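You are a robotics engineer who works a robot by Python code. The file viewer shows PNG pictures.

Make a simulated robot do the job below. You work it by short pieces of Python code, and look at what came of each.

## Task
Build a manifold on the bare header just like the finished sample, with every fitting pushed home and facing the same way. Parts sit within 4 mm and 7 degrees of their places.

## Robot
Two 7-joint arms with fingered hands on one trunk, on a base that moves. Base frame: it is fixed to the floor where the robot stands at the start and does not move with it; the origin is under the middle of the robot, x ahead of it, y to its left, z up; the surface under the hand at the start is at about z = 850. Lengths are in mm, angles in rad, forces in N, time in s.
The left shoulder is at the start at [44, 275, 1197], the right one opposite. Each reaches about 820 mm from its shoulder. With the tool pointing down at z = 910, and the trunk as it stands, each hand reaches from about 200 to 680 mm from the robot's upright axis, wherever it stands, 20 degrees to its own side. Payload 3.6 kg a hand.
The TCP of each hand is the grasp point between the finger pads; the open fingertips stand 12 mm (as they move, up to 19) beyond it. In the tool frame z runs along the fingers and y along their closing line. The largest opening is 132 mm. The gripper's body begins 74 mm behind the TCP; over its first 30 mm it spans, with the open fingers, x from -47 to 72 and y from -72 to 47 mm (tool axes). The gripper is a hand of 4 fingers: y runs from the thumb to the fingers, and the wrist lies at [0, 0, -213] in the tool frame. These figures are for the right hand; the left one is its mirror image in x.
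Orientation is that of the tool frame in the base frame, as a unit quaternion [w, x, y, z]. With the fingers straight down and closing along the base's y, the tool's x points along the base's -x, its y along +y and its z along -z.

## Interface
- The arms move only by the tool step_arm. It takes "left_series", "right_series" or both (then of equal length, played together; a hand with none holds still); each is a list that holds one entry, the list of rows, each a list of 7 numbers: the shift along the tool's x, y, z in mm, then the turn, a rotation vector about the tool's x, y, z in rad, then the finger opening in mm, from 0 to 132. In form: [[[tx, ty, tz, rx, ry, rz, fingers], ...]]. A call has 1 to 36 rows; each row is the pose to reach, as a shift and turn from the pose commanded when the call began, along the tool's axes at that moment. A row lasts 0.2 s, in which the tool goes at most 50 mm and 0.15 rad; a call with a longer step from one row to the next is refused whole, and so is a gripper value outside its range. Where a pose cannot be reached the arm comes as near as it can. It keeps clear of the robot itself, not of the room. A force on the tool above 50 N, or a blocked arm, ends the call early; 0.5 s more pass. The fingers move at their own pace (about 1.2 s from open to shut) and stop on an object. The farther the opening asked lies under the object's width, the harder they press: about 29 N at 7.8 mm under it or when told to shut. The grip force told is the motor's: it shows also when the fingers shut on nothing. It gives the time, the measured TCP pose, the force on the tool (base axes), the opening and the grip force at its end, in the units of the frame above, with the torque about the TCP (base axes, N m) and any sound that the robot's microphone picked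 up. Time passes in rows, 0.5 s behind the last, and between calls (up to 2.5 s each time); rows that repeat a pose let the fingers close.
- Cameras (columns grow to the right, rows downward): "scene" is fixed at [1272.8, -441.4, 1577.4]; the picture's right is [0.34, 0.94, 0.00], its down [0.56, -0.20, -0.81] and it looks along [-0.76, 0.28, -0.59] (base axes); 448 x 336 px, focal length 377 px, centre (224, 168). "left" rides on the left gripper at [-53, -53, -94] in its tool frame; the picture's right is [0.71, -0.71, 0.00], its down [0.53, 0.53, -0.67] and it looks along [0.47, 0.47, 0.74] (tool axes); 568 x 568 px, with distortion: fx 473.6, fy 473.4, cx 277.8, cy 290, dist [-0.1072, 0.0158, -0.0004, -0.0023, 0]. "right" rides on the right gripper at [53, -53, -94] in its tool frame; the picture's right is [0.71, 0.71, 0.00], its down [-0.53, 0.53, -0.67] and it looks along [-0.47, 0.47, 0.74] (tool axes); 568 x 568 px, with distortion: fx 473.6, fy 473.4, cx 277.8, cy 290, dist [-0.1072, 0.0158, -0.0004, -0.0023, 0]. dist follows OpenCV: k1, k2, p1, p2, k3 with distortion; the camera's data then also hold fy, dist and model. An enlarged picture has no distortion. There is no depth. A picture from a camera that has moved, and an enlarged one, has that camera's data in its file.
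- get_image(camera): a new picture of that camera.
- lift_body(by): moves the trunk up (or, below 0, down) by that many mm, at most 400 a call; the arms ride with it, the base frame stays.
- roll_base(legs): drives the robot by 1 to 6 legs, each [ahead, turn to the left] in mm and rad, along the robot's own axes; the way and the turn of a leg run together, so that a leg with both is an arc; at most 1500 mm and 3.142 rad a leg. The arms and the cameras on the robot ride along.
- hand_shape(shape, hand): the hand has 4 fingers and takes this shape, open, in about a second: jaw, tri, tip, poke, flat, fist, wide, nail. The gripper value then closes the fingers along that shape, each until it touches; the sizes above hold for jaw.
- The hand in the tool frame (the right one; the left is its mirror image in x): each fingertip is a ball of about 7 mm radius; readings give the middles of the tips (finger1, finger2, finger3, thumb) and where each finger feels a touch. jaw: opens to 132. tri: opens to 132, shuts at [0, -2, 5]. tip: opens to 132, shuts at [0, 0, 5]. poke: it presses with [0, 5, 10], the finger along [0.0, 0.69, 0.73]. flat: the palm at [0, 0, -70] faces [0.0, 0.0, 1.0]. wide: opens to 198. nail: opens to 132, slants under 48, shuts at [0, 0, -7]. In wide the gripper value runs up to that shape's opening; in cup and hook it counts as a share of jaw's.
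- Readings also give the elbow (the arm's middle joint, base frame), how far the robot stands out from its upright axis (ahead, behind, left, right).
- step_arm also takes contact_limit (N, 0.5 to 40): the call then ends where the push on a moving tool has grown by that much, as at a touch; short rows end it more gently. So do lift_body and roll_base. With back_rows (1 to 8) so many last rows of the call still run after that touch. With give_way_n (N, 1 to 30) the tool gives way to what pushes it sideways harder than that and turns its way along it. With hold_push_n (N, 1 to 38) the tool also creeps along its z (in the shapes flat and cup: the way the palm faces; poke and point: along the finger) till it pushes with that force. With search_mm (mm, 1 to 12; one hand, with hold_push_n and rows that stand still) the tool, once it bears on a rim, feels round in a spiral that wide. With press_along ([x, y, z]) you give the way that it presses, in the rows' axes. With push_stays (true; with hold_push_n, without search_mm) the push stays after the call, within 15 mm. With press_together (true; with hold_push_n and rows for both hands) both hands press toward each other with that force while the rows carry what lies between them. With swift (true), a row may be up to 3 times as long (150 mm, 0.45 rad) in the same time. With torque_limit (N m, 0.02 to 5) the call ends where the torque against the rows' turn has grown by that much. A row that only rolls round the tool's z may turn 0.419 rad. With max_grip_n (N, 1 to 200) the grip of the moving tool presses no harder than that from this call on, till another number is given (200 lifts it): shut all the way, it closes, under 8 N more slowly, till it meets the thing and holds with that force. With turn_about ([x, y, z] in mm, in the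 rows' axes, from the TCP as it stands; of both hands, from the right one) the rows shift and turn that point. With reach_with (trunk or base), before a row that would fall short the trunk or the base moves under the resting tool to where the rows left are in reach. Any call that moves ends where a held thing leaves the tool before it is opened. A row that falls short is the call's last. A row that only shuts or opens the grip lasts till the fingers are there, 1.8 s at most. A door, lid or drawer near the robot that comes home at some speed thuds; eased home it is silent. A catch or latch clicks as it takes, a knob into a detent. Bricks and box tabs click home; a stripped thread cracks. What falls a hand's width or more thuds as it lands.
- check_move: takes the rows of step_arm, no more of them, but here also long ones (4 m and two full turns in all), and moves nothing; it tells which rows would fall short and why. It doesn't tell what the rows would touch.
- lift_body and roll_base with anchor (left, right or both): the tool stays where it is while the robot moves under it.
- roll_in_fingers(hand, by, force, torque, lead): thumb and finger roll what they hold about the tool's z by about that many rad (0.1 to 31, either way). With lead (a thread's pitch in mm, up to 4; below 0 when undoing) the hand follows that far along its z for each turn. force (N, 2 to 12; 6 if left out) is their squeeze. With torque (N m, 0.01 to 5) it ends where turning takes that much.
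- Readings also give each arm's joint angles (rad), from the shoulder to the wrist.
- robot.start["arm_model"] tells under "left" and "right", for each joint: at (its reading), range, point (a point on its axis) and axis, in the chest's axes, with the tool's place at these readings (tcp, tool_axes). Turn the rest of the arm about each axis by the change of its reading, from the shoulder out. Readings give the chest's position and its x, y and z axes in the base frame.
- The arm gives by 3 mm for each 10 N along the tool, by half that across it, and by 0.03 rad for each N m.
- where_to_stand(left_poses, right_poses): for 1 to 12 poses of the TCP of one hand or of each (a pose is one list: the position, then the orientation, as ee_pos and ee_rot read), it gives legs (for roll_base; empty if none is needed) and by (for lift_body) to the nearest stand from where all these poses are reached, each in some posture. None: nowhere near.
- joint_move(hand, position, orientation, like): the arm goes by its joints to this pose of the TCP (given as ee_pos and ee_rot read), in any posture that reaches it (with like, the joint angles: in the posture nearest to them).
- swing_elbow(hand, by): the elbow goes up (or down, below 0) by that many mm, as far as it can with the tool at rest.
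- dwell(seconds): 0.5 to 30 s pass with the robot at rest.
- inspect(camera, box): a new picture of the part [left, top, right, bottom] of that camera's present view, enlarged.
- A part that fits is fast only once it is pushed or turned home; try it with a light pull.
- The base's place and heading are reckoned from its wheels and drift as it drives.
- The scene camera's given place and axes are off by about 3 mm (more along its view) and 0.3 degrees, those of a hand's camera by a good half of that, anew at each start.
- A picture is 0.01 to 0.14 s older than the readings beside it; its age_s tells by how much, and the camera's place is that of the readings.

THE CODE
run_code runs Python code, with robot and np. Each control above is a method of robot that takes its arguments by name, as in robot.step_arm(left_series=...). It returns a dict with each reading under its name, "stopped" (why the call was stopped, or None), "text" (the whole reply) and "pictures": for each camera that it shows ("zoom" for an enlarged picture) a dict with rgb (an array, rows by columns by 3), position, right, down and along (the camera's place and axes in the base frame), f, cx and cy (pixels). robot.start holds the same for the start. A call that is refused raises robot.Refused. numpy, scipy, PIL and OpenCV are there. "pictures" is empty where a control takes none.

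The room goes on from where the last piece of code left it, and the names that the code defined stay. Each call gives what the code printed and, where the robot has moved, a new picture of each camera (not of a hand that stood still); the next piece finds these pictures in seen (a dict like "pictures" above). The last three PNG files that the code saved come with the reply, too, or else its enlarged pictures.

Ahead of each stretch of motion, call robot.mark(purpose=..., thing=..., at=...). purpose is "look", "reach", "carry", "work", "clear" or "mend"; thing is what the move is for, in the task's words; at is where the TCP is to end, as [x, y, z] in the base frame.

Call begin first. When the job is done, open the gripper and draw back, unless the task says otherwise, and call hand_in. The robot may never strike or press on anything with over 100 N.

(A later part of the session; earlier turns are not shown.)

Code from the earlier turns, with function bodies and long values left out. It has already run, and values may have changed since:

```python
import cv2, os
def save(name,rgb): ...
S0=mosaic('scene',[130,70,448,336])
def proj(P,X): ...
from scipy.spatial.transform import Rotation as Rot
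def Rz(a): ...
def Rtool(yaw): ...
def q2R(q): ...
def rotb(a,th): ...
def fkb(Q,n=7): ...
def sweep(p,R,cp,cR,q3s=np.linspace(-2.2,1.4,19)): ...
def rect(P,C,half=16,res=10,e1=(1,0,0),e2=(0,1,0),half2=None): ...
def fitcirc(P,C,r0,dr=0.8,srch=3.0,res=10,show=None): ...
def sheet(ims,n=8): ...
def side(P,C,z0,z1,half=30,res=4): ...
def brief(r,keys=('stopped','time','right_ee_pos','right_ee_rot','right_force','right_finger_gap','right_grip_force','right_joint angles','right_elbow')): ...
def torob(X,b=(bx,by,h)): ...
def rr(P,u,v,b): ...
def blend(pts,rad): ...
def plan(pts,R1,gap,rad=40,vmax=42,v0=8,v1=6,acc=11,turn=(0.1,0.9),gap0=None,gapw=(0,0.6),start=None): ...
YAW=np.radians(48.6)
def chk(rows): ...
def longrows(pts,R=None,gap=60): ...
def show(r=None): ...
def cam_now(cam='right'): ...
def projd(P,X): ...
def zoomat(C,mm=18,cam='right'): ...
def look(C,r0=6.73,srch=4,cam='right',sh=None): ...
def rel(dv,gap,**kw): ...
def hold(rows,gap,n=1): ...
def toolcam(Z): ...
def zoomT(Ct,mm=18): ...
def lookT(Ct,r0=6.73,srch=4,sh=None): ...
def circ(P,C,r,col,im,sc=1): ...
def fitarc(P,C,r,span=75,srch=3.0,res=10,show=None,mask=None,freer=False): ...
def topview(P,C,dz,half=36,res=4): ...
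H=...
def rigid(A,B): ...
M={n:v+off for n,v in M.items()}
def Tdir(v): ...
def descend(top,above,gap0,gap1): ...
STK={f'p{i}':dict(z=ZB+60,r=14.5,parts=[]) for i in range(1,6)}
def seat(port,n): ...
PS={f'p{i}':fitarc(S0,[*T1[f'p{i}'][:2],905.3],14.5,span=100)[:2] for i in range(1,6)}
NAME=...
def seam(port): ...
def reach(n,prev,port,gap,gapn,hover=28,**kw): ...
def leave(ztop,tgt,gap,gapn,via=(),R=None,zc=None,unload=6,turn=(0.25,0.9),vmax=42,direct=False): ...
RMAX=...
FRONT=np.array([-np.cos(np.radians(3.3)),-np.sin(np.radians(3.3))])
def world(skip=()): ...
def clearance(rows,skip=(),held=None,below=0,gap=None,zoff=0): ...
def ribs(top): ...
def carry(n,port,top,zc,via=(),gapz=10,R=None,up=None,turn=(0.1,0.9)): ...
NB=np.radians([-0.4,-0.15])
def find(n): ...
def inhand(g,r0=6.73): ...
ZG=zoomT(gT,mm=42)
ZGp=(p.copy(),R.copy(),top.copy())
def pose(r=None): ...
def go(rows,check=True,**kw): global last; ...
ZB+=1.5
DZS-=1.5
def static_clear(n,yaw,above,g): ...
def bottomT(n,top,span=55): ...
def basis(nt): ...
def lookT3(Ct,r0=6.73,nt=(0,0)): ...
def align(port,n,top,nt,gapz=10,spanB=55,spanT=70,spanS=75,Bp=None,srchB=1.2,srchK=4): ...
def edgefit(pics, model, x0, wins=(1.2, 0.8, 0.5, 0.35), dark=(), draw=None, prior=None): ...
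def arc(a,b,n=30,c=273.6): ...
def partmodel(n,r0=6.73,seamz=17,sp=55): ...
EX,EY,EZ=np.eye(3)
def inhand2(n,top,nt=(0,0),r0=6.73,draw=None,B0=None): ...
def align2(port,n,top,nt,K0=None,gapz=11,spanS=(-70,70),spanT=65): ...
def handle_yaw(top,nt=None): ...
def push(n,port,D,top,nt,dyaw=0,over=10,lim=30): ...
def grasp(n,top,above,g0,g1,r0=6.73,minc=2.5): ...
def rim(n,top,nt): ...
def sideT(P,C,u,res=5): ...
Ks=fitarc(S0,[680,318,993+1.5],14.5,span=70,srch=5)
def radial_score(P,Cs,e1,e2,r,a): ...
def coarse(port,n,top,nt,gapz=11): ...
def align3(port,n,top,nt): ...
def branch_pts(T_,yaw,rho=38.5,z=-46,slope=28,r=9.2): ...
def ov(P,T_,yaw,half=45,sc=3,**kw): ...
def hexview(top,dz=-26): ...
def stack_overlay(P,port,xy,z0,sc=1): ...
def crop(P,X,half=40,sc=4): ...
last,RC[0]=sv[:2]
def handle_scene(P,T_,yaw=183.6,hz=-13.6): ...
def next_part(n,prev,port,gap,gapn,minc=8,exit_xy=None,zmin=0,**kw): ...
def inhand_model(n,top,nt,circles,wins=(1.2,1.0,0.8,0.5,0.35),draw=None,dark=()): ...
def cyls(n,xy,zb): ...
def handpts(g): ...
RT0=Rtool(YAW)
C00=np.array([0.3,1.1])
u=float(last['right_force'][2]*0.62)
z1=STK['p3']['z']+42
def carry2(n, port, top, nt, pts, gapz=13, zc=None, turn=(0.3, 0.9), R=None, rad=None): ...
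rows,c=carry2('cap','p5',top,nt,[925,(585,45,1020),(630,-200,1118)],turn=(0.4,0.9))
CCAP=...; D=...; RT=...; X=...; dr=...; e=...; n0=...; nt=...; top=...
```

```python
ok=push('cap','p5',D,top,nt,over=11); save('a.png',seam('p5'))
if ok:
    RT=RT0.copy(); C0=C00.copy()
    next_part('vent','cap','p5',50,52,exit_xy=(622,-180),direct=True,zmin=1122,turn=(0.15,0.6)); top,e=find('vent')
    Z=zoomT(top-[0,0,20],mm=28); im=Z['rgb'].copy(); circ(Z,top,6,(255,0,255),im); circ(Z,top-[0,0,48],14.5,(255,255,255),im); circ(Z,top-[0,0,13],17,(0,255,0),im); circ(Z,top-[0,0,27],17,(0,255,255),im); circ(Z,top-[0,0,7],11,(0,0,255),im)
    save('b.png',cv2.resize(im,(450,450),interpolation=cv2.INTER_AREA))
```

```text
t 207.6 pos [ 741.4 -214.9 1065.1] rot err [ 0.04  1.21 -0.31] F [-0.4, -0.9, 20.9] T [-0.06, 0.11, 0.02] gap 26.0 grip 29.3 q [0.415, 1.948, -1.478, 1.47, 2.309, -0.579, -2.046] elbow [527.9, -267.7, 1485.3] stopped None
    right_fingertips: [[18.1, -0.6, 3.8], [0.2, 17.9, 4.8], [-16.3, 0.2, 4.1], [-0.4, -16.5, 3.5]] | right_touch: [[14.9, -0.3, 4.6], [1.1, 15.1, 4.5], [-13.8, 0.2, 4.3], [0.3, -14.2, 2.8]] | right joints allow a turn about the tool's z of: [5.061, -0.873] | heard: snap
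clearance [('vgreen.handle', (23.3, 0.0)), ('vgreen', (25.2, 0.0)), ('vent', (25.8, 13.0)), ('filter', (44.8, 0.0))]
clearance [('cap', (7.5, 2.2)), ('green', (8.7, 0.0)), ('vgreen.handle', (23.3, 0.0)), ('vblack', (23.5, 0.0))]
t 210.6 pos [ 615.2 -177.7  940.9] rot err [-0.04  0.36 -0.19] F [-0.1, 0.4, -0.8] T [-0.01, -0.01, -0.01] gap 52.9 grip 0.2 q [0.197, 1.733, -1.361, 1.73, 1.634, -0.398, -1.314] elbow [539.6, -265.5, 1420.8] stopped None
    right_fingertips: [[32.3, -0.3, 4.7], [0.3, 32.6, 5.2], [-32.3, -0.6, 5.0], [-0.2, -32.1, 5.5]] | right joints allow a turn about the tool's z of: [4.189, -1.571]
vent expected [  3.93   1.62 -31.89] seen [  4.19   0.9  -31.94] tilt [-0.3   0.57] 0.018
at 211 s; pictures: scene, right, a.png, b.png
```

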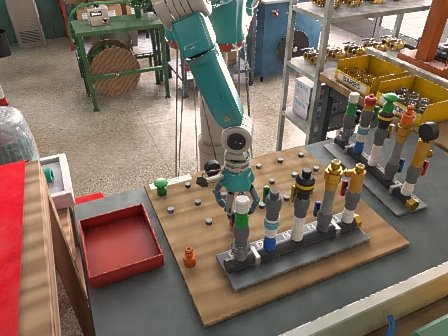

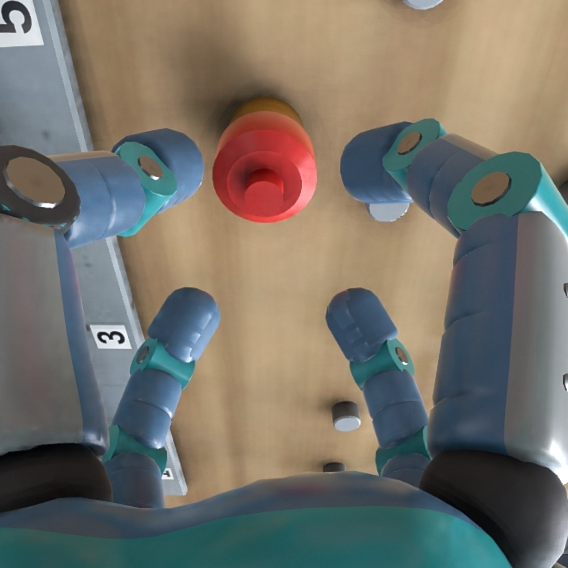

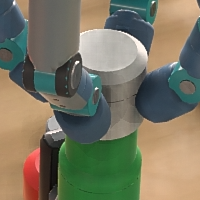

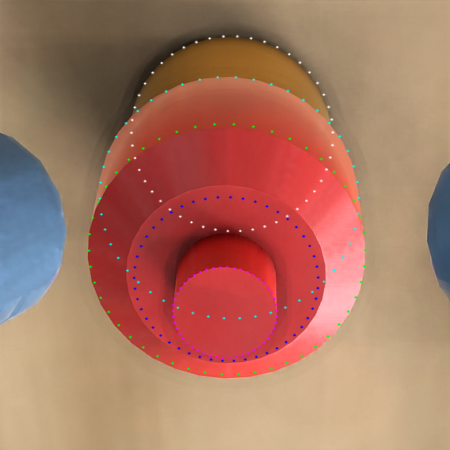

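```python
CV=[(0,0,6,(0,354,60)),(0,13,17,(-50,50,30)),(1,48,14.5,(-35,35,30))]
t0,n0=inhand_model('vent',top,NB,CV)
rows=descend(t0-[1.5,0,0],15,52,47); c=clearance(rows[:-1],skip=('vent',)); assert c>8
go(rows); show()
X,e=lookT([0.3,1.1,15.5],r0=6); X,n0,e=lookT3(X,6); print(X,np.degrees(n0),e)
CV=[(0,0,6,(0,354,60)),(0,13,17,(-25,25,30)),(1,48,14.5,(-30,30,30))]
top,nt=inhand_model('vent',X,n0,CV)
rows,c=carry2('vent','p4',top,nt,[1000,(622,-150,1140)],turn=(0.3,0.9))
if c>8:
    go(rows); show()
    X,e=lookT(top,r0=6); X,n0,e=lookT3(X,6); dr=[]; top,nt=inhand_model('vent',X,n0,CV,draw=dr); save('b.png',cv2.resize(np.hstack(dr),None,fx=.6,fy=.6,interpolation=cv2.INTER_AREA))
    D=align3('p4','vent',top,nt)
```

```text
in hand [  4.18   2.17 -33.9 ] lean [0.04 0.7 ] 0.049
clearance [('vblack.handle', (33.0, 1.0)), ('vgreen.handle', (40.3, 4.0)), ('union', (50.4, 2.0)), ('vblack', (54.5, 1.4))]
t 213.1 pos [ 617.1 -176.5  893.5] rot err [-0.04  0.36 -0.19] F [-0.2, -0.1, -0.1] T [-0.01, 0.02, -0.01] gap 27.9 grip 29.2 q [0.183, 1.587, -1.365, 1.583, 1.609, -0.384, -1.325] elbow [540.8, -258.2, 1372.6] stopped None
    right_fingertips: [[20.0, 0.4, 4.1], [0.0, 21.5, 4.6], [-20.4, 0.0, 4.6], [0.0, -18.0, 4.5]] | right_touch: [[16.8, 0.1, 4.7], [0.5, 18.2, 4.9], [-15.7, 0.1, 5.2], [-0.2, -15.2, 4.6]] | right joints allow a turn about the tool's z of: [4.363, -1.571]
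[-0.04  1.79 17.04] [-0.42  0.33] 0.017420057499979436
in hand [-0.14  3.57 15.43] lean [0.02 1.21] 0.038
clearance [('vgreen', (13.7, 13.0)), ('vgreen.handle', (29.6, 13.0)), ('reg', (39.0, 13.0)), ('vblack.handle', (42.0, 2.6))]
t 216.2 pos [ 739.1 -141.4 1118.8] rot err [1.34 0.1  0.33] F [0.1, 0.1, 0.2] T [-0.01, 0.02, -0.01] gap 28.0 grip 29.0 q [0.401, 1.95, -1.159, 1.47, 2.152, -0.923, -1.838] elbow [523.7, -261.6, 1493.0] stopped None
    right_fingertips: [[20.0, 0.4, 4.1], [0.0, 21.5, 4.6], [-19.6, -0.4, 3.6], [0.0, -18.0, 4.5]] | right_touch: [[17.1, 0.7, 4.4], [0.0, 17.4, 4.8], [-15.8, 0.5, 4.1], [-0.2, -14.8, 5.0]] | right joints allow a turn about the tool's z of: [4.712, -1.047]
in hand [-0.05  3.52 15.53] lean [0.01 1.2 ] 0.044
coarse [ 1.   1.  30.6] 0.67 0.95
D [ 1.16  0.85 30.86] K2 off [ 0.46 -0.53] 0.091
at 216 s; pictures: scene, right, b.png, a.png
```

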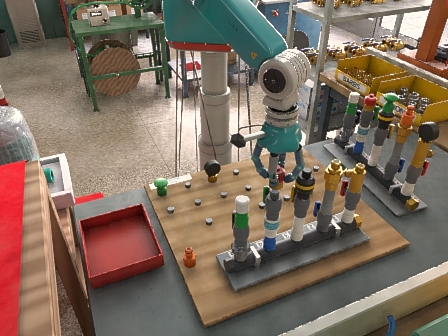

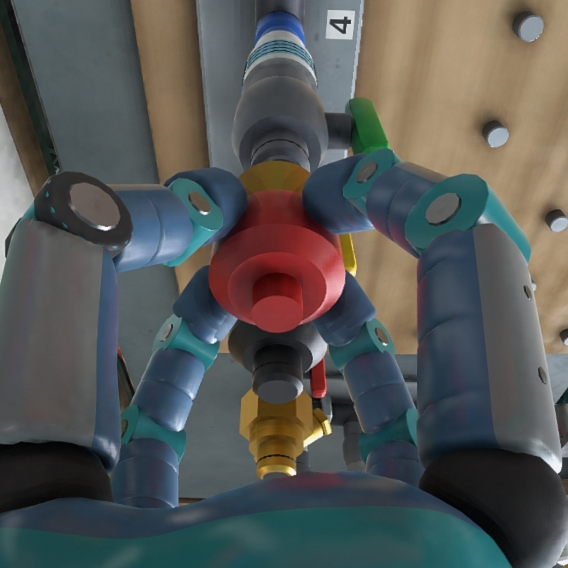

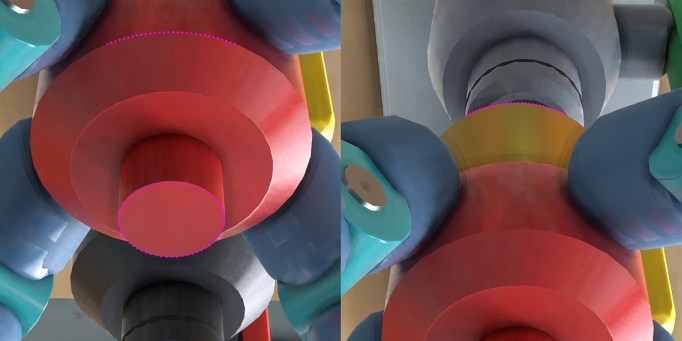

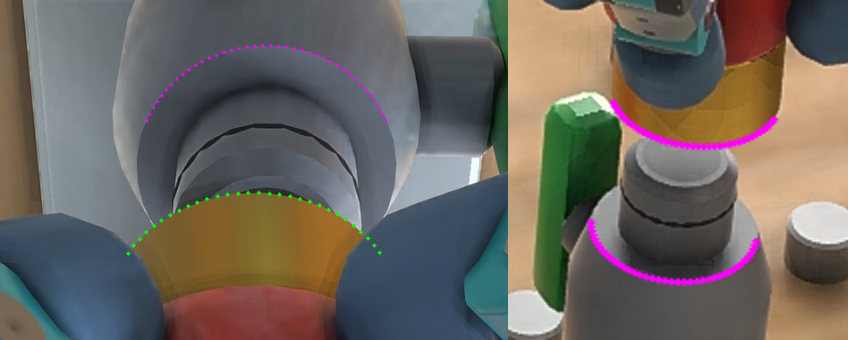

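```python
B=top-48*basis(nt)[2]; nt_=np.array([nt[0],NB[1]+np.radians(0.55)]); top_=B+48*basis(nt_)[2]
ok=push('vent','p4',D,top_,nt_,over=11); s_=seam('p4')
if ok: seat('p4','vent')
# gauge geometry from the earlier edge-on picture and the scene
pG,RG,tG=ZGp; im=ZG['rgb'].copy()
Bg=fitarc(ZG,[-4.4,78.6,tG[2]-71],14.5,span=60,srch=3); print('gauge rim rel. to red valve top',Bg-tG, 'map',M['gauge']-M['vred'])
v_=np.array([-FRONT[1],FRONT[0],0]); f_=np.r_[FRONT,0]
def disc(P,Cb,f,zc,r,t0,t1,im,sc=1):
    v=np.cross(EZ,f); th=np.linspace(0,2*np.pi,60,endpoint=False)
    for t,col in ((t0,(255,0,255)),(t1,(0,255,255))):
        for q in proj(P,Cb+EZ*zc+f*t+r*(np.cos(th)[:,None]*v+np.sin(th)[:,None]*EZ))*sc: cv2.circle(im,(int(q[0]*16),int(q[1]*16)),14,col,-1,cv2.LINE_AA,4)
disc(ZG,Bg,f_,46,22.5,-10,10,im)
Bs=fitarc(S0,[397.5,-159.8,861],14.5,span=70,srch=4); Zs=zoomat(Bs+[0,0,35],30,cam='scene'); im2=cv2.resize(Zs['rgb'],None,fx=1.69,fy=1.69,interpolation=cv2.INTER_CUBIC); im2=(255*(im2/255.)**0.6).astype(np.uint8); disc(Zs,Bs,f_,46,22.5,-10,10,im2,1.69)
Cg=Ks+[0,0,55.3+0.3]; Zs=zoomat(Cg+[0,0,35],30,cam='scene'); im3=cv2.resize(S0['rgb'],None,fx=1.69,fy=1.69,interpolation=cv2.INTER_CUBIC); im3=(255*(im3/255.)**0.6).astype(np.uint8); disc(S0,Cg,np.array([0.005,1,0]),46,22.5,-10,10,im3,1.69); c=(proj(S0,Cg+[0,0,35])*1.69).astype(int)
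save('a.png',np.hstack([im[:,130:440],im2[:568,220:540],im3[c[1]-284:c[1]+284,c[0]-170:c[0]+170],cv2.resize(s_,(568,568))[:,134:434]]))
```

```text
t 218.3 pos [ 739.8 -142.1 1086.7] rot err [ 0.86 -0.24  0.17] F [-0.6, 1.0, 19.5] T [-0.02, 0.05, -0.02] gap 28.4 grip 29.4 q [0.375, 1.878, -1.171, 1.433, 2.117, -0.873, -1.826] elbow [534.8, -259.6, 1469.4] stopped None
    right_fingertips: [[20.0, 0.4, 4.1], [0.1, 21.0, 3.8], [-19.6, -0.4, 3.6], [0.3, -17.8, 4.2]] | right_touch: [[16.9, -0.3, 4.2], [-0.2, 18.4, 3.7], [-17.0, -0.1, 3.7], [0.4, -15.4, 4.5]] | right joints allow a turn about the tool's z of: [4.712, -1.047] | heard: snap
gauge rim rel. to red valve top [ -4.5   79.28 -71.  ] map [-4.58 79.86]
at 218 s; pictures: scene, right, a.png
```

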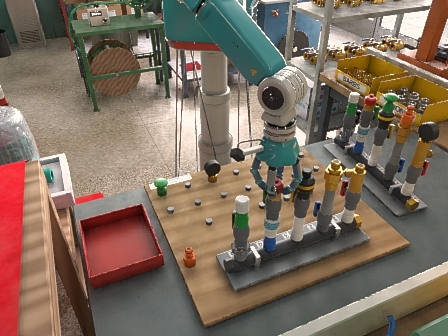

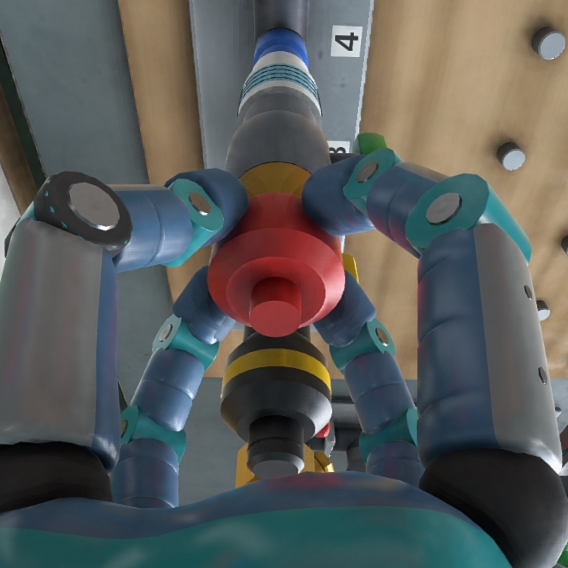

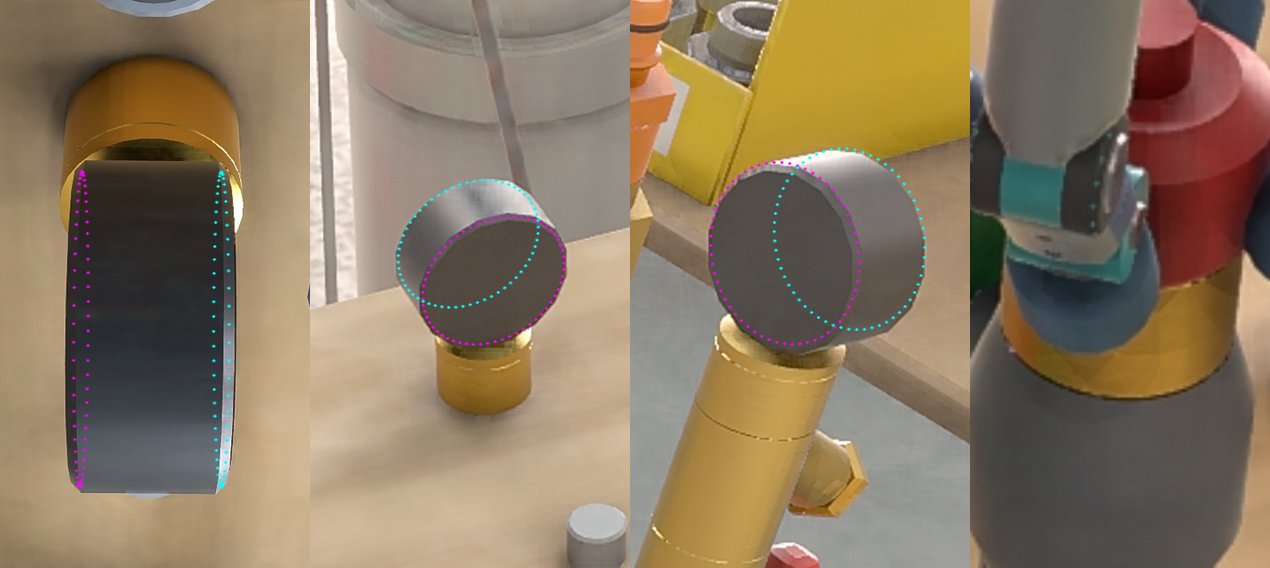

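```python
H['gauge']=69
RG_=Rtool(np.radians(3.3))
next_part('gauge','vent','p4',52,64,R=RG_,hover=24,turn=(0.3,0.9))
RT=RG_.copy(); rot45=Rz(np.radians(3.3)-YAW)[:2,:2]; C0=rot45@C00; NB0=NB.copy(); NB=rot45@NB0; CD=228.3
def arc(a,b,n=30,c=None): return np.radians((CD if c is None else c)+np.linspace(a,b,n))
p,R=pose(); g=RT@R.T@(np.r_[M['gauge'],ZB]-p); Z=zoomT(g+[0,0,40],mm=42)
Bg=fitarc(Z,g,14.5,span=60,srch=5); print(g,Bg)
im=Z['rgb'].copy(); circ(Z,Bg,14.5,(255,255,255),im); disc(Z,Bg,f_,46,21,-11.5,11.5,im); save('a.png',im)
```

```text
clearance [('gauge', (18.2, 20.0)), ('reg', (23.9, 0.0)), ('cap', (26.5, 0.0)), ('green', (32.9, 0.0))]
clearance [('vent', (5.4, 0.6)), ('vgreen', (9.1, 0.0)), ('vgreen.handle', (11.1, 0.0)), ('gauge', (18.2, 20.0))]
t 222.6 pos [ 399.  -165.9  956.9] rot err [ -0.21  -0.1  -45.28] F [0.3, -0.4, -0.2] T [0.0, -0.01, 0.03] gap 64.2 grip 0.1 q [0.044, 1.676, -1.44, 2.421, 0.255, -0.763, 0.852] elbow [535.5, -279.6, 1398.0] stopped None
    right_fingertips: [[38.0, 0.5, 5.4], [0.6, 37.6, 4.8], [-39.3, 0.3, 5.6], [0.4, -38.1, 5.0]] | right joints allow a turn about the tool's z of: [4.189, -4.363]
[  0.66   2.08 -95.9 ] [  4.86   5.08 -95.9 ]
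at 223 s; pictures: scene, right, a.png
```

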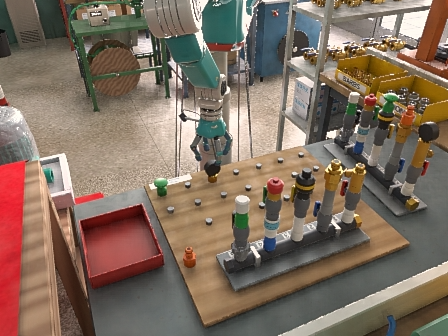

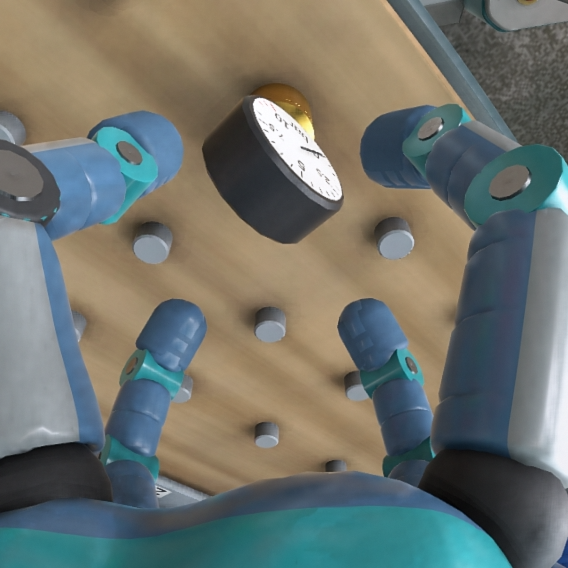

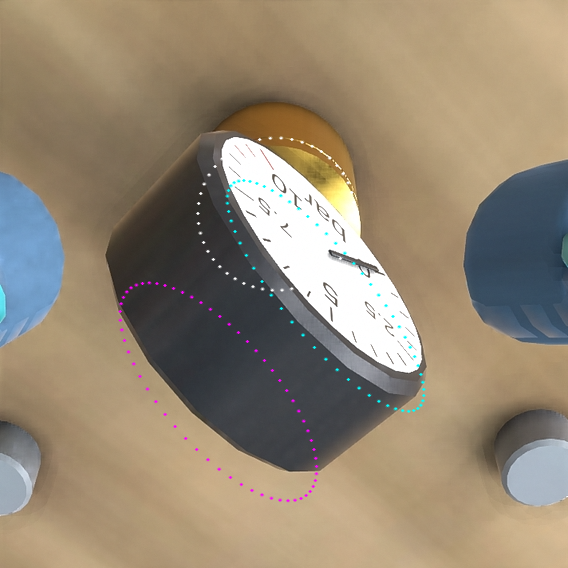

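```python
Bg=fitarc(Z,g+[-0.5,-1.5,0],14.5,span=(-45,50),srch=2.2); print(Bg)
ip=(Z['rgb'].min(2)>225).astype(np.uint8); ip=cv2.morphologyEx(ip,cv2.MORPH_CLOSE,np.ones((5,5),np.uint8))
def gm(x):
    B_=np.r_[x[:2],g[2]]; v=np.cross(EZ,f_)
    return [(0,B_,EX,EY,14.5,arc(-40,55)),(0,B_+EZ*x[2]+f_*x[3],v,EZ,x[4],np.radians(np.linspace(0,354,60)))]
dr=[]; x,e=edgefit([Z],gm,[Bg[0],Bg[1],46,11.5,20.5],wins=(2,1.5,1.0,0.7,0.5,0.35),draw=dr,prior=lambda x:[(x[3]-11.3)*3]); print(x,e)
GP=x[2:].copy(); Bg=np.r_[x[:2],g[2]]; disc(Z,Bg,f_,x[2],23,-9.5,9.5,dr[0]); save('a.png',dr[0])
print('peg check',[ (fitcirc(Z,RT@R.T@(np.r_[M['vblue']*0+M['wlong'],ZB+10.5]-p),7.3,dr=0.8,srch=4)[0]-RT@R.T@(np.r_[M['wlong'],ZB+10.5]-p)) ] if False else '')
```

```text
[  1.08   0.34 -95.9 ]
[ 1.09  0.31 44.87 11.06 20.98] 0.05712266066080659
peg check
at 223 s; pictures: a.png
```

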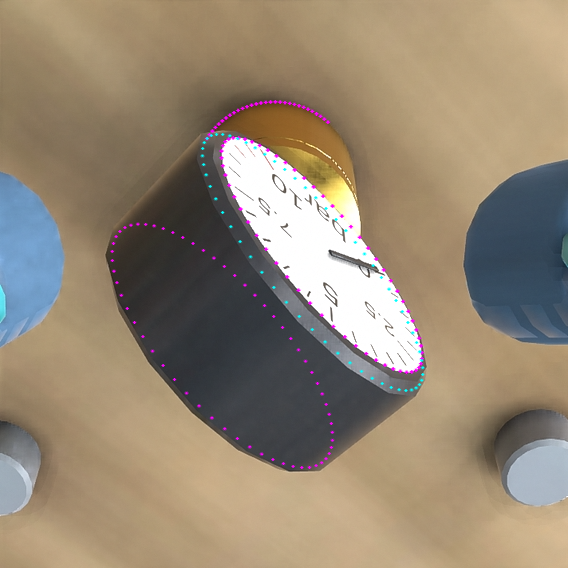

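```python
H['gauge']=68
rows=descend(Bg+[0,0,68],17.5,64,58); go(rows); show()
Z=zoomT([0,0,-15],mm=42); im=Z['rgb'].copy(); B0=np.r_[C0,-50.5]; circ(Z,B0,14.5,(255,255,255),im); disc(Z,B0,f_,45,21,-11,11.06,im); save('a.png',im)
```

```text
t 225.0 pos [ 398.3 -165.1  911.9] rot err [-0.23 -0.01  0.02] F [0.5, -1.1, 0.0] T [0.04, -0.02, 0.01] gap 36.6 grip 0.0 q [0.028, 1.534, -1.442, 2.271, 0.236, -0.754, 0.843] elbow [533.6, -281.8, 1357.3] stopped None
    right_fingertips: [[19.1, 0.0, 6.6], [-0.1, 28.6, 5.7], [-19.6, 0.5, 5.1], [-0.5, -28.5, 6.1]] | right_touch: [-, [-0.4, 23.3, 6.4], -, [-0.5, -22.3, 6.1]] | right joints allow a turn about the tool's z of: [4.189, -4.538]
at 225 s; pictures: scene, right, a.png
```

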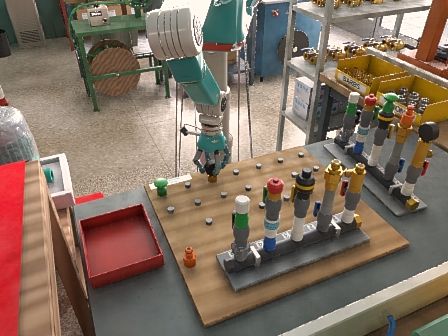

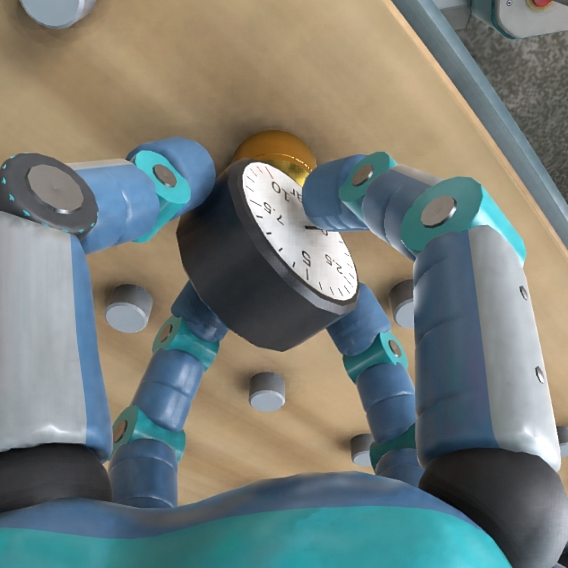

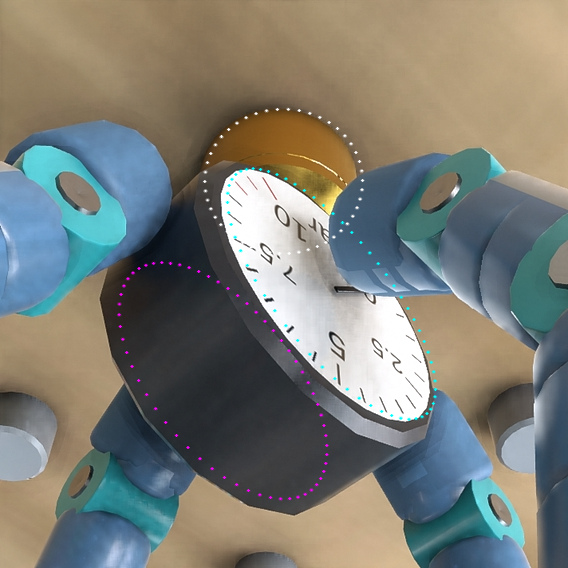

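```python
go([[0,0,0,0,0,0,0]],check=False); show()
Z=zoomT([0,0,-15],mm=42); im=Z['rgb'].copy(); circ(Z,B0,14.5,(255,255,255),im); disc(Z,B0,f_,45,21,-11,11.06,im); save('a.png',im)
```

```text
t 225.7 pos [ 398.4 -165.1  911.5] rot err [-0.23 -0.01  0.02] F [1.2, -0.7, -0.1] T [0.03, 0.0, 0.02] gap 32.6 grip 19.8 q [0.028, 1.532, -1.442, 2.271, 0.236, -0.754, 0.843] elbow [533.6, -281.8, 1357.3] stopped None
    right_mean force: [-0.06, -0.16, 0.3] | right_fingertips: [[14.7, -0.2, 5.1], [0.4, 27.6, 4.6], [-15.7, -0.2, 5.0], [0.4, -27.5, 4.7]] | right_touch: [[11.2, -0.3, 5.5], [-0.4, 23.5, 4.9], [-11.1, 0.6, 5.7], [0.2, -22.7, 4.9]] | right joints allow a turn about the tool's z of: [4.189, -4.538]
at 226 s; pictures: scene, right, a.png
```

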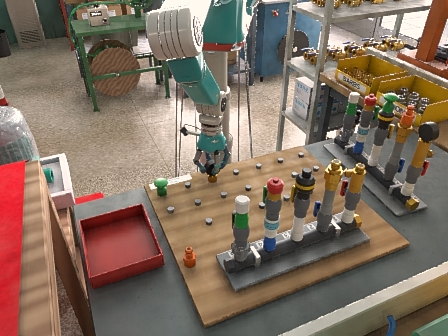

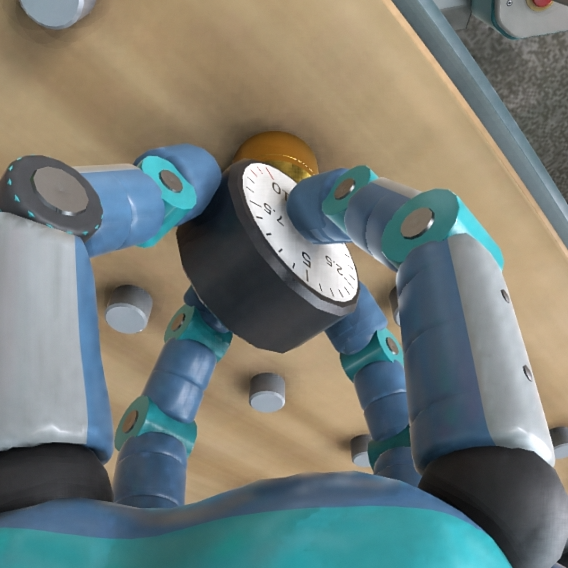

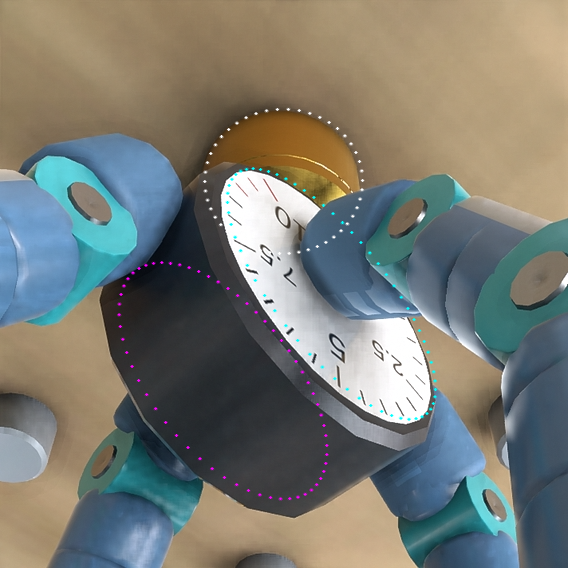

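```python
def gauge_pose(x0,draw=None):
    Z=zoomT([0,0,-15],mm=42)
    def m(x):
        Rg=Rot.from_rotvec(x[3:6]/40).as_matrix(); B_=x[:3]; f=Rg@f_; u=Rg@EZ; v=np.cross(u,f)
        return [(0,B_,Rg@EX,Rg@EY,14.5,arc(-42,50)),(0,B_+u*GP[0]+f*GP[1],v,u,GP[2],np.radians(np.linspace(*DA,70))),(0,B_+17*u,Rg@EX,Rg@EY,14.5,arc(-10,40,15))]
    x,e=edgefit([Z],m,x0,wins=(1.5,1.0,0.7,0.5,0.35),draw=draw); Rg=Rot.from_rotvec(x[3:6]/40).as_matrix(); u=Rg@EZ
    print('gauge foot',x[:3],'lean',np.degrees(u[:2]/u[2]-NB),'facing',round(np.degrees(x[5]/40),2),round(e,3))
    return x,x[:3]+68*u,u[:2]/u[2]
# which part of the dial's edge is free of the finger
th=np.arange(0,360,20); q=proj(Z,B0+EZ*45+f_*11+21*(np.cos(np.radians(th))[:,None]*np.cross(EZ,f_)+np.sin(np.radians(th))[:,None]*EZ)); print([(int(a),b.astype(int).tolist()) for a,b in zip(th,q)])
DA=(-45,185); dr=[]; xg,top,nt=gauge_pose(np.r_[B0+[0,0,0.5],0,0,0],dr); save('a.png',dr[0])
```

```text
[(0, [226, 192]), (20, [231, 228]), (40, [251, 275]), (60, [285, 325]), (80, [325, 370]), (100, [366, 402]), (120, [400, 417]), (140, [422, 415]), (160, [433, 398]), (180, [432, 371]), (200, [421, 337]), (220, [402, 300]), (240, [377, 263]), (260, [347, 228]), (280, [316, 199]), (300, [285, 178]), (320, [257, 168]), (340, [236, 172])]
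gauge foot [  1.46  -0.05 -49.61] lean [ 0.58 -0.1 ] facing -0.17 0.027
at 226 s; pictures: a.png
```

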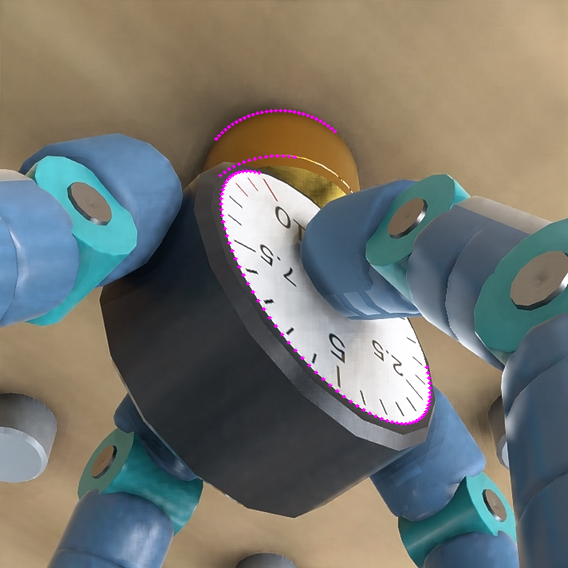

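```python
def gauge_pose(x0,draw=None):
    Z=zoomT([0,0,-15],mm=42)
    def m(x):
        Rg=Rot.from_rotvec(x[3:6]/40).as_matrix(); B_=x[:3]; f=Rg@f_; u=Rg@EZ; v=np.cross(u,f)
        return [(0,B_,Rg@EX,Rg@EY,14.5,arc(-50,42)),(0,B_+u*GP[0]+f*GP[1],v,u,GP[2],np.radians(np.linspace(*DA,70)))]
    x,e=edgefit([Z],m,x0,wins=(1.5,1.0,0.7,0.5,0.35),draw=draw); Rg=Rot.from_rotvec(x[3:6]/40).as_matrix(); u=Rg@EZ
    print('gauge foot',x[:3],'lean',np.degrees(u[:2]/u[2]-NB),'facing',round(np.degrees(x[5]/40),2),round(e,3))
    return x,x[:3]+68*u,u[:2]/u[2]
def align2(port,n,top,nt,K0,gapz=11,spanS=(-70,70),spanT=65):
    s=STK[port]; Rw=pose()[1]@RT.T; e1,e2,nn=basis(nt); B=top-H[n]*nn
    Z=zoomT([B[0],B[1],B[2]-gapz/2-8],mm=26); zs2=s['z']+DZS-16; Zs=zoomat([*PS[port],zs2+16],30,cam='scene')
    K2=fitarc(Zs,[*PS[port],zs2],s['r'],span=90,srch=1.5)
    a0=np.degrees(np.arctan2(*(Zs['position'][:2]-PS[port])[::-1])); aS=arc(*spanS,40,c=a0); W1,W2=Rw.T@EX,Rw.T@EY
    def m(x):
        K=x[:3]; K2_=np.r_[x[3:5],zs2]
        return [(0,K,W1,W2,s['r'],arc(-spanT,spanT,40)),(1,K2_,EX,EY,s['r'],arc(-85,85,40,c=a0)),(1,K2_+Rw@(B-K),Rw@e1,Rw@e2,14.5,aS)]
    dr=[]; x,e=edgefit([Z,Zs],m,np.r_[K0,K2[:2]],wins=(0.8,0.6,0.4),draw=dr)
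    D=Rw@(B-x[:3]); print('D',D,'K2 off',x[3:]-PS[port],round(e,3))
    for a in proj(Z,B+14.5*(np.cos(arc(-55,55))[:,None]*e1+np.sin(arc(-55,55))[:,None]*e2)): cv2.circle(dr[0],(int(a[0]),int(a[1])),2,(0,255,0),-1)
    uv=proj(Zs,[*PS[port],zs2+12]).astype(int); l=int(np.clip(uv[0]-85,0,278)); t=int(np.clip(uv[1]-85,0,166))
    save('a.png',np.hstack([cv2.resize(dr[0][:380],(508,340),interpolation=cv2.INTER_AREA),cv2.resize(dr[1][t:t+170,l:l+170],(340,340),interpolation=cv2.INTER_CUBIC)]))
    return Rw.T@D
xg,top,nt=gauge_pose(xg)
RMAX['gauge']=16
rows,c=carry2('gauge','p1',top,nt,[955,(480,-110,1040),(625,82,1156)],turn=(0.3,0.9),rad=[22,90,70,35])
if c>8:
    go(rows); show(); xg,top,nt=gauge_pose(xg); D=align3('p1','gauge',top,nt)
```

```text
gauge foot [  1.45  -0.07 -49.56] lean [ 0.56 -0.12] facing -0.17 0.03
clearance [('strainer', (13.4, 18.0)), ('check', (36.2, 18.0)), ('strainer.branch', (39.3, 18.0)), ('glong', (63.3, 18.0))]
t 229.8 pos [ 724.6   83.2 1137.2] rot err [0.11 0.12 0.14] F [-0.2, -0.1, -1.2] T [0.0, -0.03, 0.0] gap 33.3 grip 28.8 q [0.841, 1.466, -1.005, 1.321, 1.646, -1.37, -0.522] elbow [569.2, -157.0, 1405.8] stopped None
    right_fingertips: [[13.8, 0.6, 5.1], [0.4, 27.6, 4.6], [-13.2, -0.3, 4.6], [-0.2, -26.2, 4.3]] | right_touch: [[10.8, 0.2, 4.5], [0.2, 23.5, 4.9], [-11.3, 0.1, 4.6], [-0.3, -23.4, 3.9]] | right joints allow a turn about the tool's z of: [3.491, -2.443]
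gauge foot [  1.97   0.   -49.03] lean [0.27 0.08] facing -0.22 0.033
coarse [ 1.4  0.4 29. ] 0.92 0.98
D [ 1.4   0.38 29.02] K2 off [-0.35 -0.59] 0.069
at 230 s; pictures: scene, right, a.png
```

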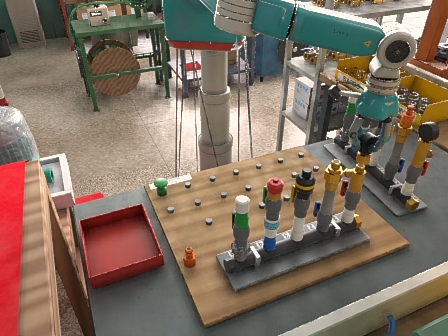

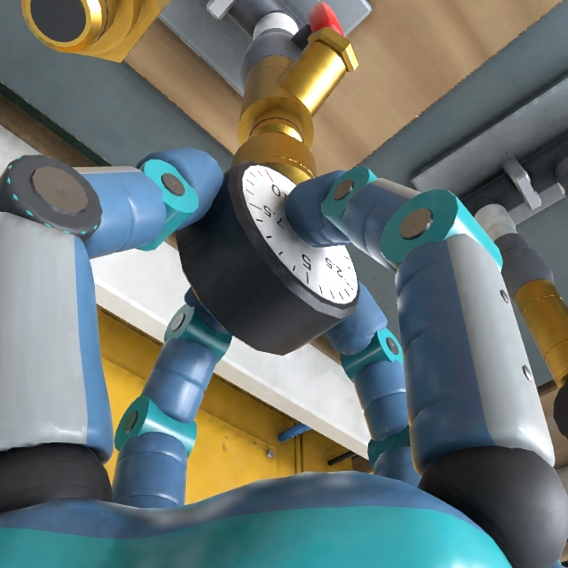

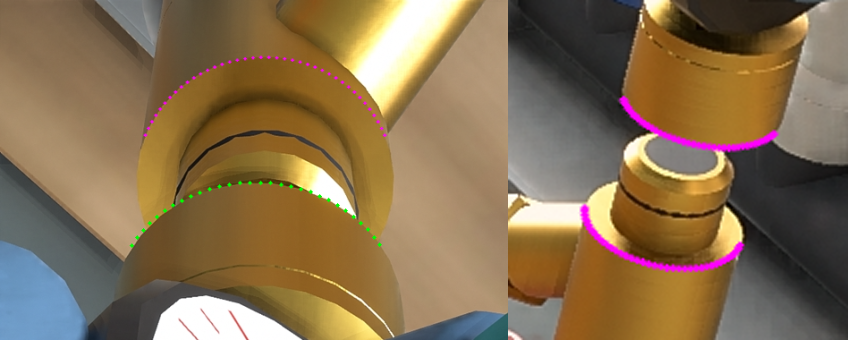

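```python
ok=push('gauge','p1',D,top,nt,over=11); dr=[]; xg,top2,nt2=gauge_pose(xg+[0,0,1,0,0,0],dr)
save('a.png',np.hstack([cv2.resize(dr[0],(300,300),interpolation=cv2.INTER_AREA),cv2.resize(seam('p1'),(300,300))]))
```

```text
t 232.1 pos [ 724.7   83.7 1107.1] rot err [ 0.24 -0.34 -0.09] F [-0.7, -1.0, 17.7] T [-0.11, 0.01, 0.0] gap 34.7 grip 28.7 q [0.831, 1.438, -1.063, 1.3, 1.644, -1.295, -0.522] elbow [573.9, -153.2, 1394.7] stopped None
    right_fingertips: [[14.5, 0.6, 4.0], [0.3, 26.4, 4.7], [-13.8, 0.2, 4.0], [-0.2, -26.2, 4.3]] | right_touch: [[10.9, -0.2, 4.0], [0.2, 24.0, 4.0], [-10.9, -0.4, 3.8], [0.8, -23.8, 4.6]] | right joints allow a turn about the tool's z of: [3.491, -2.443] | heard: snap
gauge foot [  1.54  -0.26 -48.09] lean [0.77 0.58] facing -0.05 0.03
at 232 s; pictures: scene, right, a.png
```

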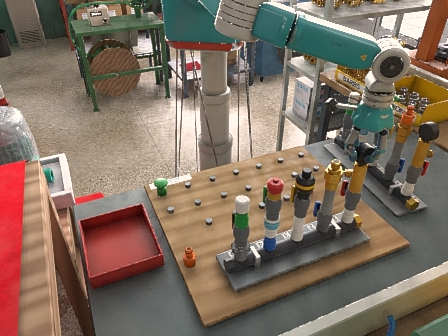

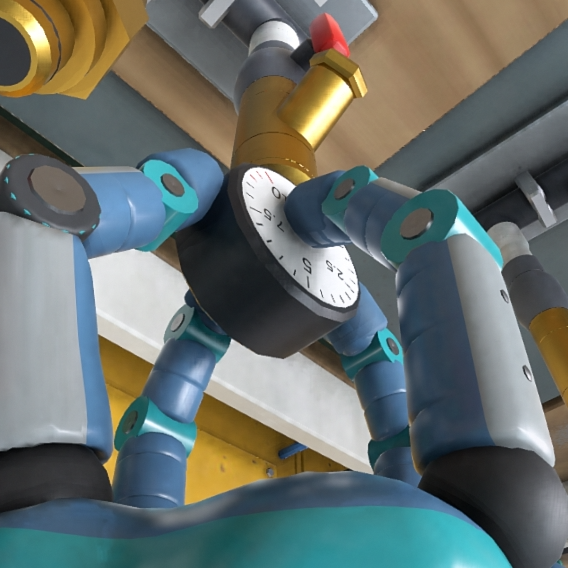

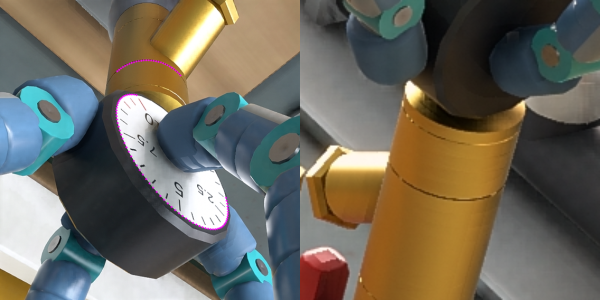

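```python
seat('p1','gauge')
RT=RT0.copy(); C0=C00.copy(); NB=NB0.copy(); CD=273.6
def next_part(n,prev,port,gap,gapn,minc=8,exit_xy=None,zmin=0,**kw):
    if prev not in STK[port]['parts']: seat(port,prev)
    u=float(np.clip(last['right_force'][2]*0.58,0,15)); z1=max(STK[port]['z']+42,zmin)
    if exit_xy is None:
        d=M[n]-M[port]; exit_xy=M[port]+d*(95/abs(d[0]))
    rows=reach(n,prev,port,gap,gapn,unload=u,zc=z1,via=[(*exit_xy,z1)]+kw.pop('via',[]),**kw)
    c=clearance(rows,zoff=-u,skip=(port,)); c2=clearance(rows,zoff=-u)
    if c<=minc or c2<3: raise RuntimeError('too close')
    rows=[rows[0][:6]+[float(gap)-20],rows[0]]+rows[1:]
    go(rows); show()
next_part('orange','gauge','p1',60,48,exit_xy=(685,-315),zmin=1170,direct=True,turn=(0.2,0.7)); top,e=find('orange')
Z=zoomT(top-[0,0,22],mm=26); im=Z['rgb'].copy(); circ(Z,top,4.4,(255,0,255),im); circ(Z,top-[0,0,50],14.5,(255,255,255),im); circ(Z,top-[0,0,33],14.5,(0,255,0),im)
save('a.png',np.hstack([cv2.resize(im,(400,400),interpolation=cv2.INTER_AREA),cv2.resize(seam('p1'),(400,400))]))
```

```text
clearance [('check', (0.4, 0.0)), ('orange', (23.1, 22.0)), ('union', (38.2, 22.0)), ('vblack', (38.3, 19.0))]
clearance [('check', (0.4, 0.0)), ('gauge', (4.8, 2.4)), ('orange', (23.1, 22.0)), ('strainer', (23.8, 0.0))]
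Traceback (most recent call last):
  File "code112", line 14, in <module>
    next_part('orange','gauge','p1',60,48,exit_xy=(685,-315),zmin=1170,direct=True,turn=(0.2,0.7)); top,e=find('orange')
    ~~~~~~~~~^^^^^^^^^^^^^^^^^^^^^^^^^^^^^^^^^^^^^^^^^^^^^^^^^^^^^^^^^^^^^^^^^^^^^^^^^^^^^^^^^^^^^
  File "code112", line 11, in next_part
    if c<=minc or c2<3: raise RuntimeError('too close')
                        ^^^^^^^^^^^^^^^^^^^^^^^^^^^^^^^
RuntimeError: too close
at 232 s; pictures: none, as the robot has not moved
```

```python
def next_part(n,prev,port,gap,gapn,minc=8,exit_xy=None,zmin=0,tgt=None,**kw):
    if prev not in STK[port]['parts']: seat(port,prev)
    u=float(np.clip(last['right_force'][2]*0.58,0,15)); z1=max(STK[port]['z']+42,zmin)
    if exit_xy is None:
        d=M[n]-M[port]; exit_xy=M[port]+d*(95/abs(d[0]))
    via=[(*exit_xy,z1)]+kw.pop('via',[])
    rows=reach(n,prev,port,gap,gapn,unload=u,zc=z1,via=via,**kw) if tgt is None else leave(STK[port]['z'],tgt,gap,gapn,unload=u,zc=z1,via=via,**kw)
    rr=[[a[0],a[1],a[2]+u,*a[3:]] for a in rows]
    c=clearance(rr,skip=(port,)); c2=clearance(rr)
    if c<=minc or c2<3: raise RuntimeError('too close')
    rows=[rows[0][:6]+[float(gap)-20],rows[0]]+rows[1:]
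    go(rows); show()
next_part('orange','gauge','p1',56,48,minc=5,exit_xy=(685,-315),zmin=1170,direct=True,turn=(0.2,0.7)); top,e=find('orange')
Z=zoomT(top-[0,0,22],mm=26); im=Z['rgb'].copy(); circ(Z,top,4.4,(255,0,255),im); circ(Z,top-[0,0,50],14.5,(255,255,255),im); circ(Z,top-[0,0,33],14.5,(0,255,0),im)
save('a.png',np.hstack([cv2.resize(im,(400,400),interpolation=cv2.INTER_AREA),cv2.resize(seam('p1'),(400,400))]))
```

```text
clearance [('check', (7.2, 1.0)), ('orange', (23.1, 22.0)), ('union', (38.2, 22.0)), ('vblack', (38.3, 19.0))]
clearance [('gauge', (2.8, 2.4)), ('check', (7.2, 1.0)), ('orange', (23.1, 22.0)), ('strainer', (29.3, 0.0))]
Traceback (most recent call last):
  File "code113", line 14, in <module>
    next_part('orange','gauge','p1',56,48,minc=5,exit_xy=(685,-315),zmin=1170,direct=True,turn=(0.2,0.7)); top,e=find('orange')
    ~~~~~~~~~^^^^^^^^^^^^^^^^^^^^^^^^^^^^^^^^^^^^^^^^^^^^^^^^^^^^^^^^^^^^^^^^^^^^^^^^^^^^^^^^^^^^^^^^^^^^
  File "code113", line 11, in next_part
    if c<=minc or c2<3: raise RuntimeError('too close')
                        ^^^^^^^^^^^^^^^^^^^^^^^^^^^^^^^
RuntimeError: too close
at 232 s; pictures: none, as the robot has not moved
```

```python
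next_part('orange','gauge','p1',58,48,minc=5,exit_xy=(685,-315),zmin=1170,direct=True,turn=(0.2,0.7)); top,e=find('orange')
Z=zoomT(top-[0,0,22],mm=26); im=Z['rgb'].copy(); circ(Z,top,4.4,(255,0,255),im); circ(Z,top-[0,0,50],14.5,(255,255,255),im); circ(Z,top-[0,0,33],14.5,(0,255,0),im)
save('a.png',np.hstack([cv2.resize(im,(400,400),interpolation=cv2.INTER_AREA),cv2.resize(seam('p1'),(400,400))]))
```

```text
clearance [('check', (6.3, 1.0)), ('orange', (23.1, 22.0)), ('union', (38.2, 22.0)), ('vblack', (38.3, 19.0))]
clearance [('gauge', (3.8, 2.4)), ('check', (6.3, 1.0)), ('orange', (23.1, 22.0)), ('strainer', (30.0, 1.0))]
t 238.7 pos [ 682.2 -321.7  936.4] rot err [ 0.16  0.2  -0.08] F [-0.4, 0.1, 0.2] T [-0.01, -0.01, -0.03] gap 47.7 grip 0.1 q [-0.12, 1.655, -1.255, 1.215, 2.705, -0.487, -2.534] elbow [529.1, -290.2, 1392.6] stopped None
    right_fingertips: [[30.5, 0.3, 6.3], [-0.1, 30.8, 6.3], [-31.3, 0.0, 6.0], [-0.4, -31.3, 5.2]] | right joints allow a turn about the tool's z of: [5.585, -0.524]
orange expected [  3.08   1.9  -25.4 ] seen [  3.85  -0.27 -23.72] tilt [-0.14  0.26] 0.0
at 239 s; pictures: scene, right, a.png
```

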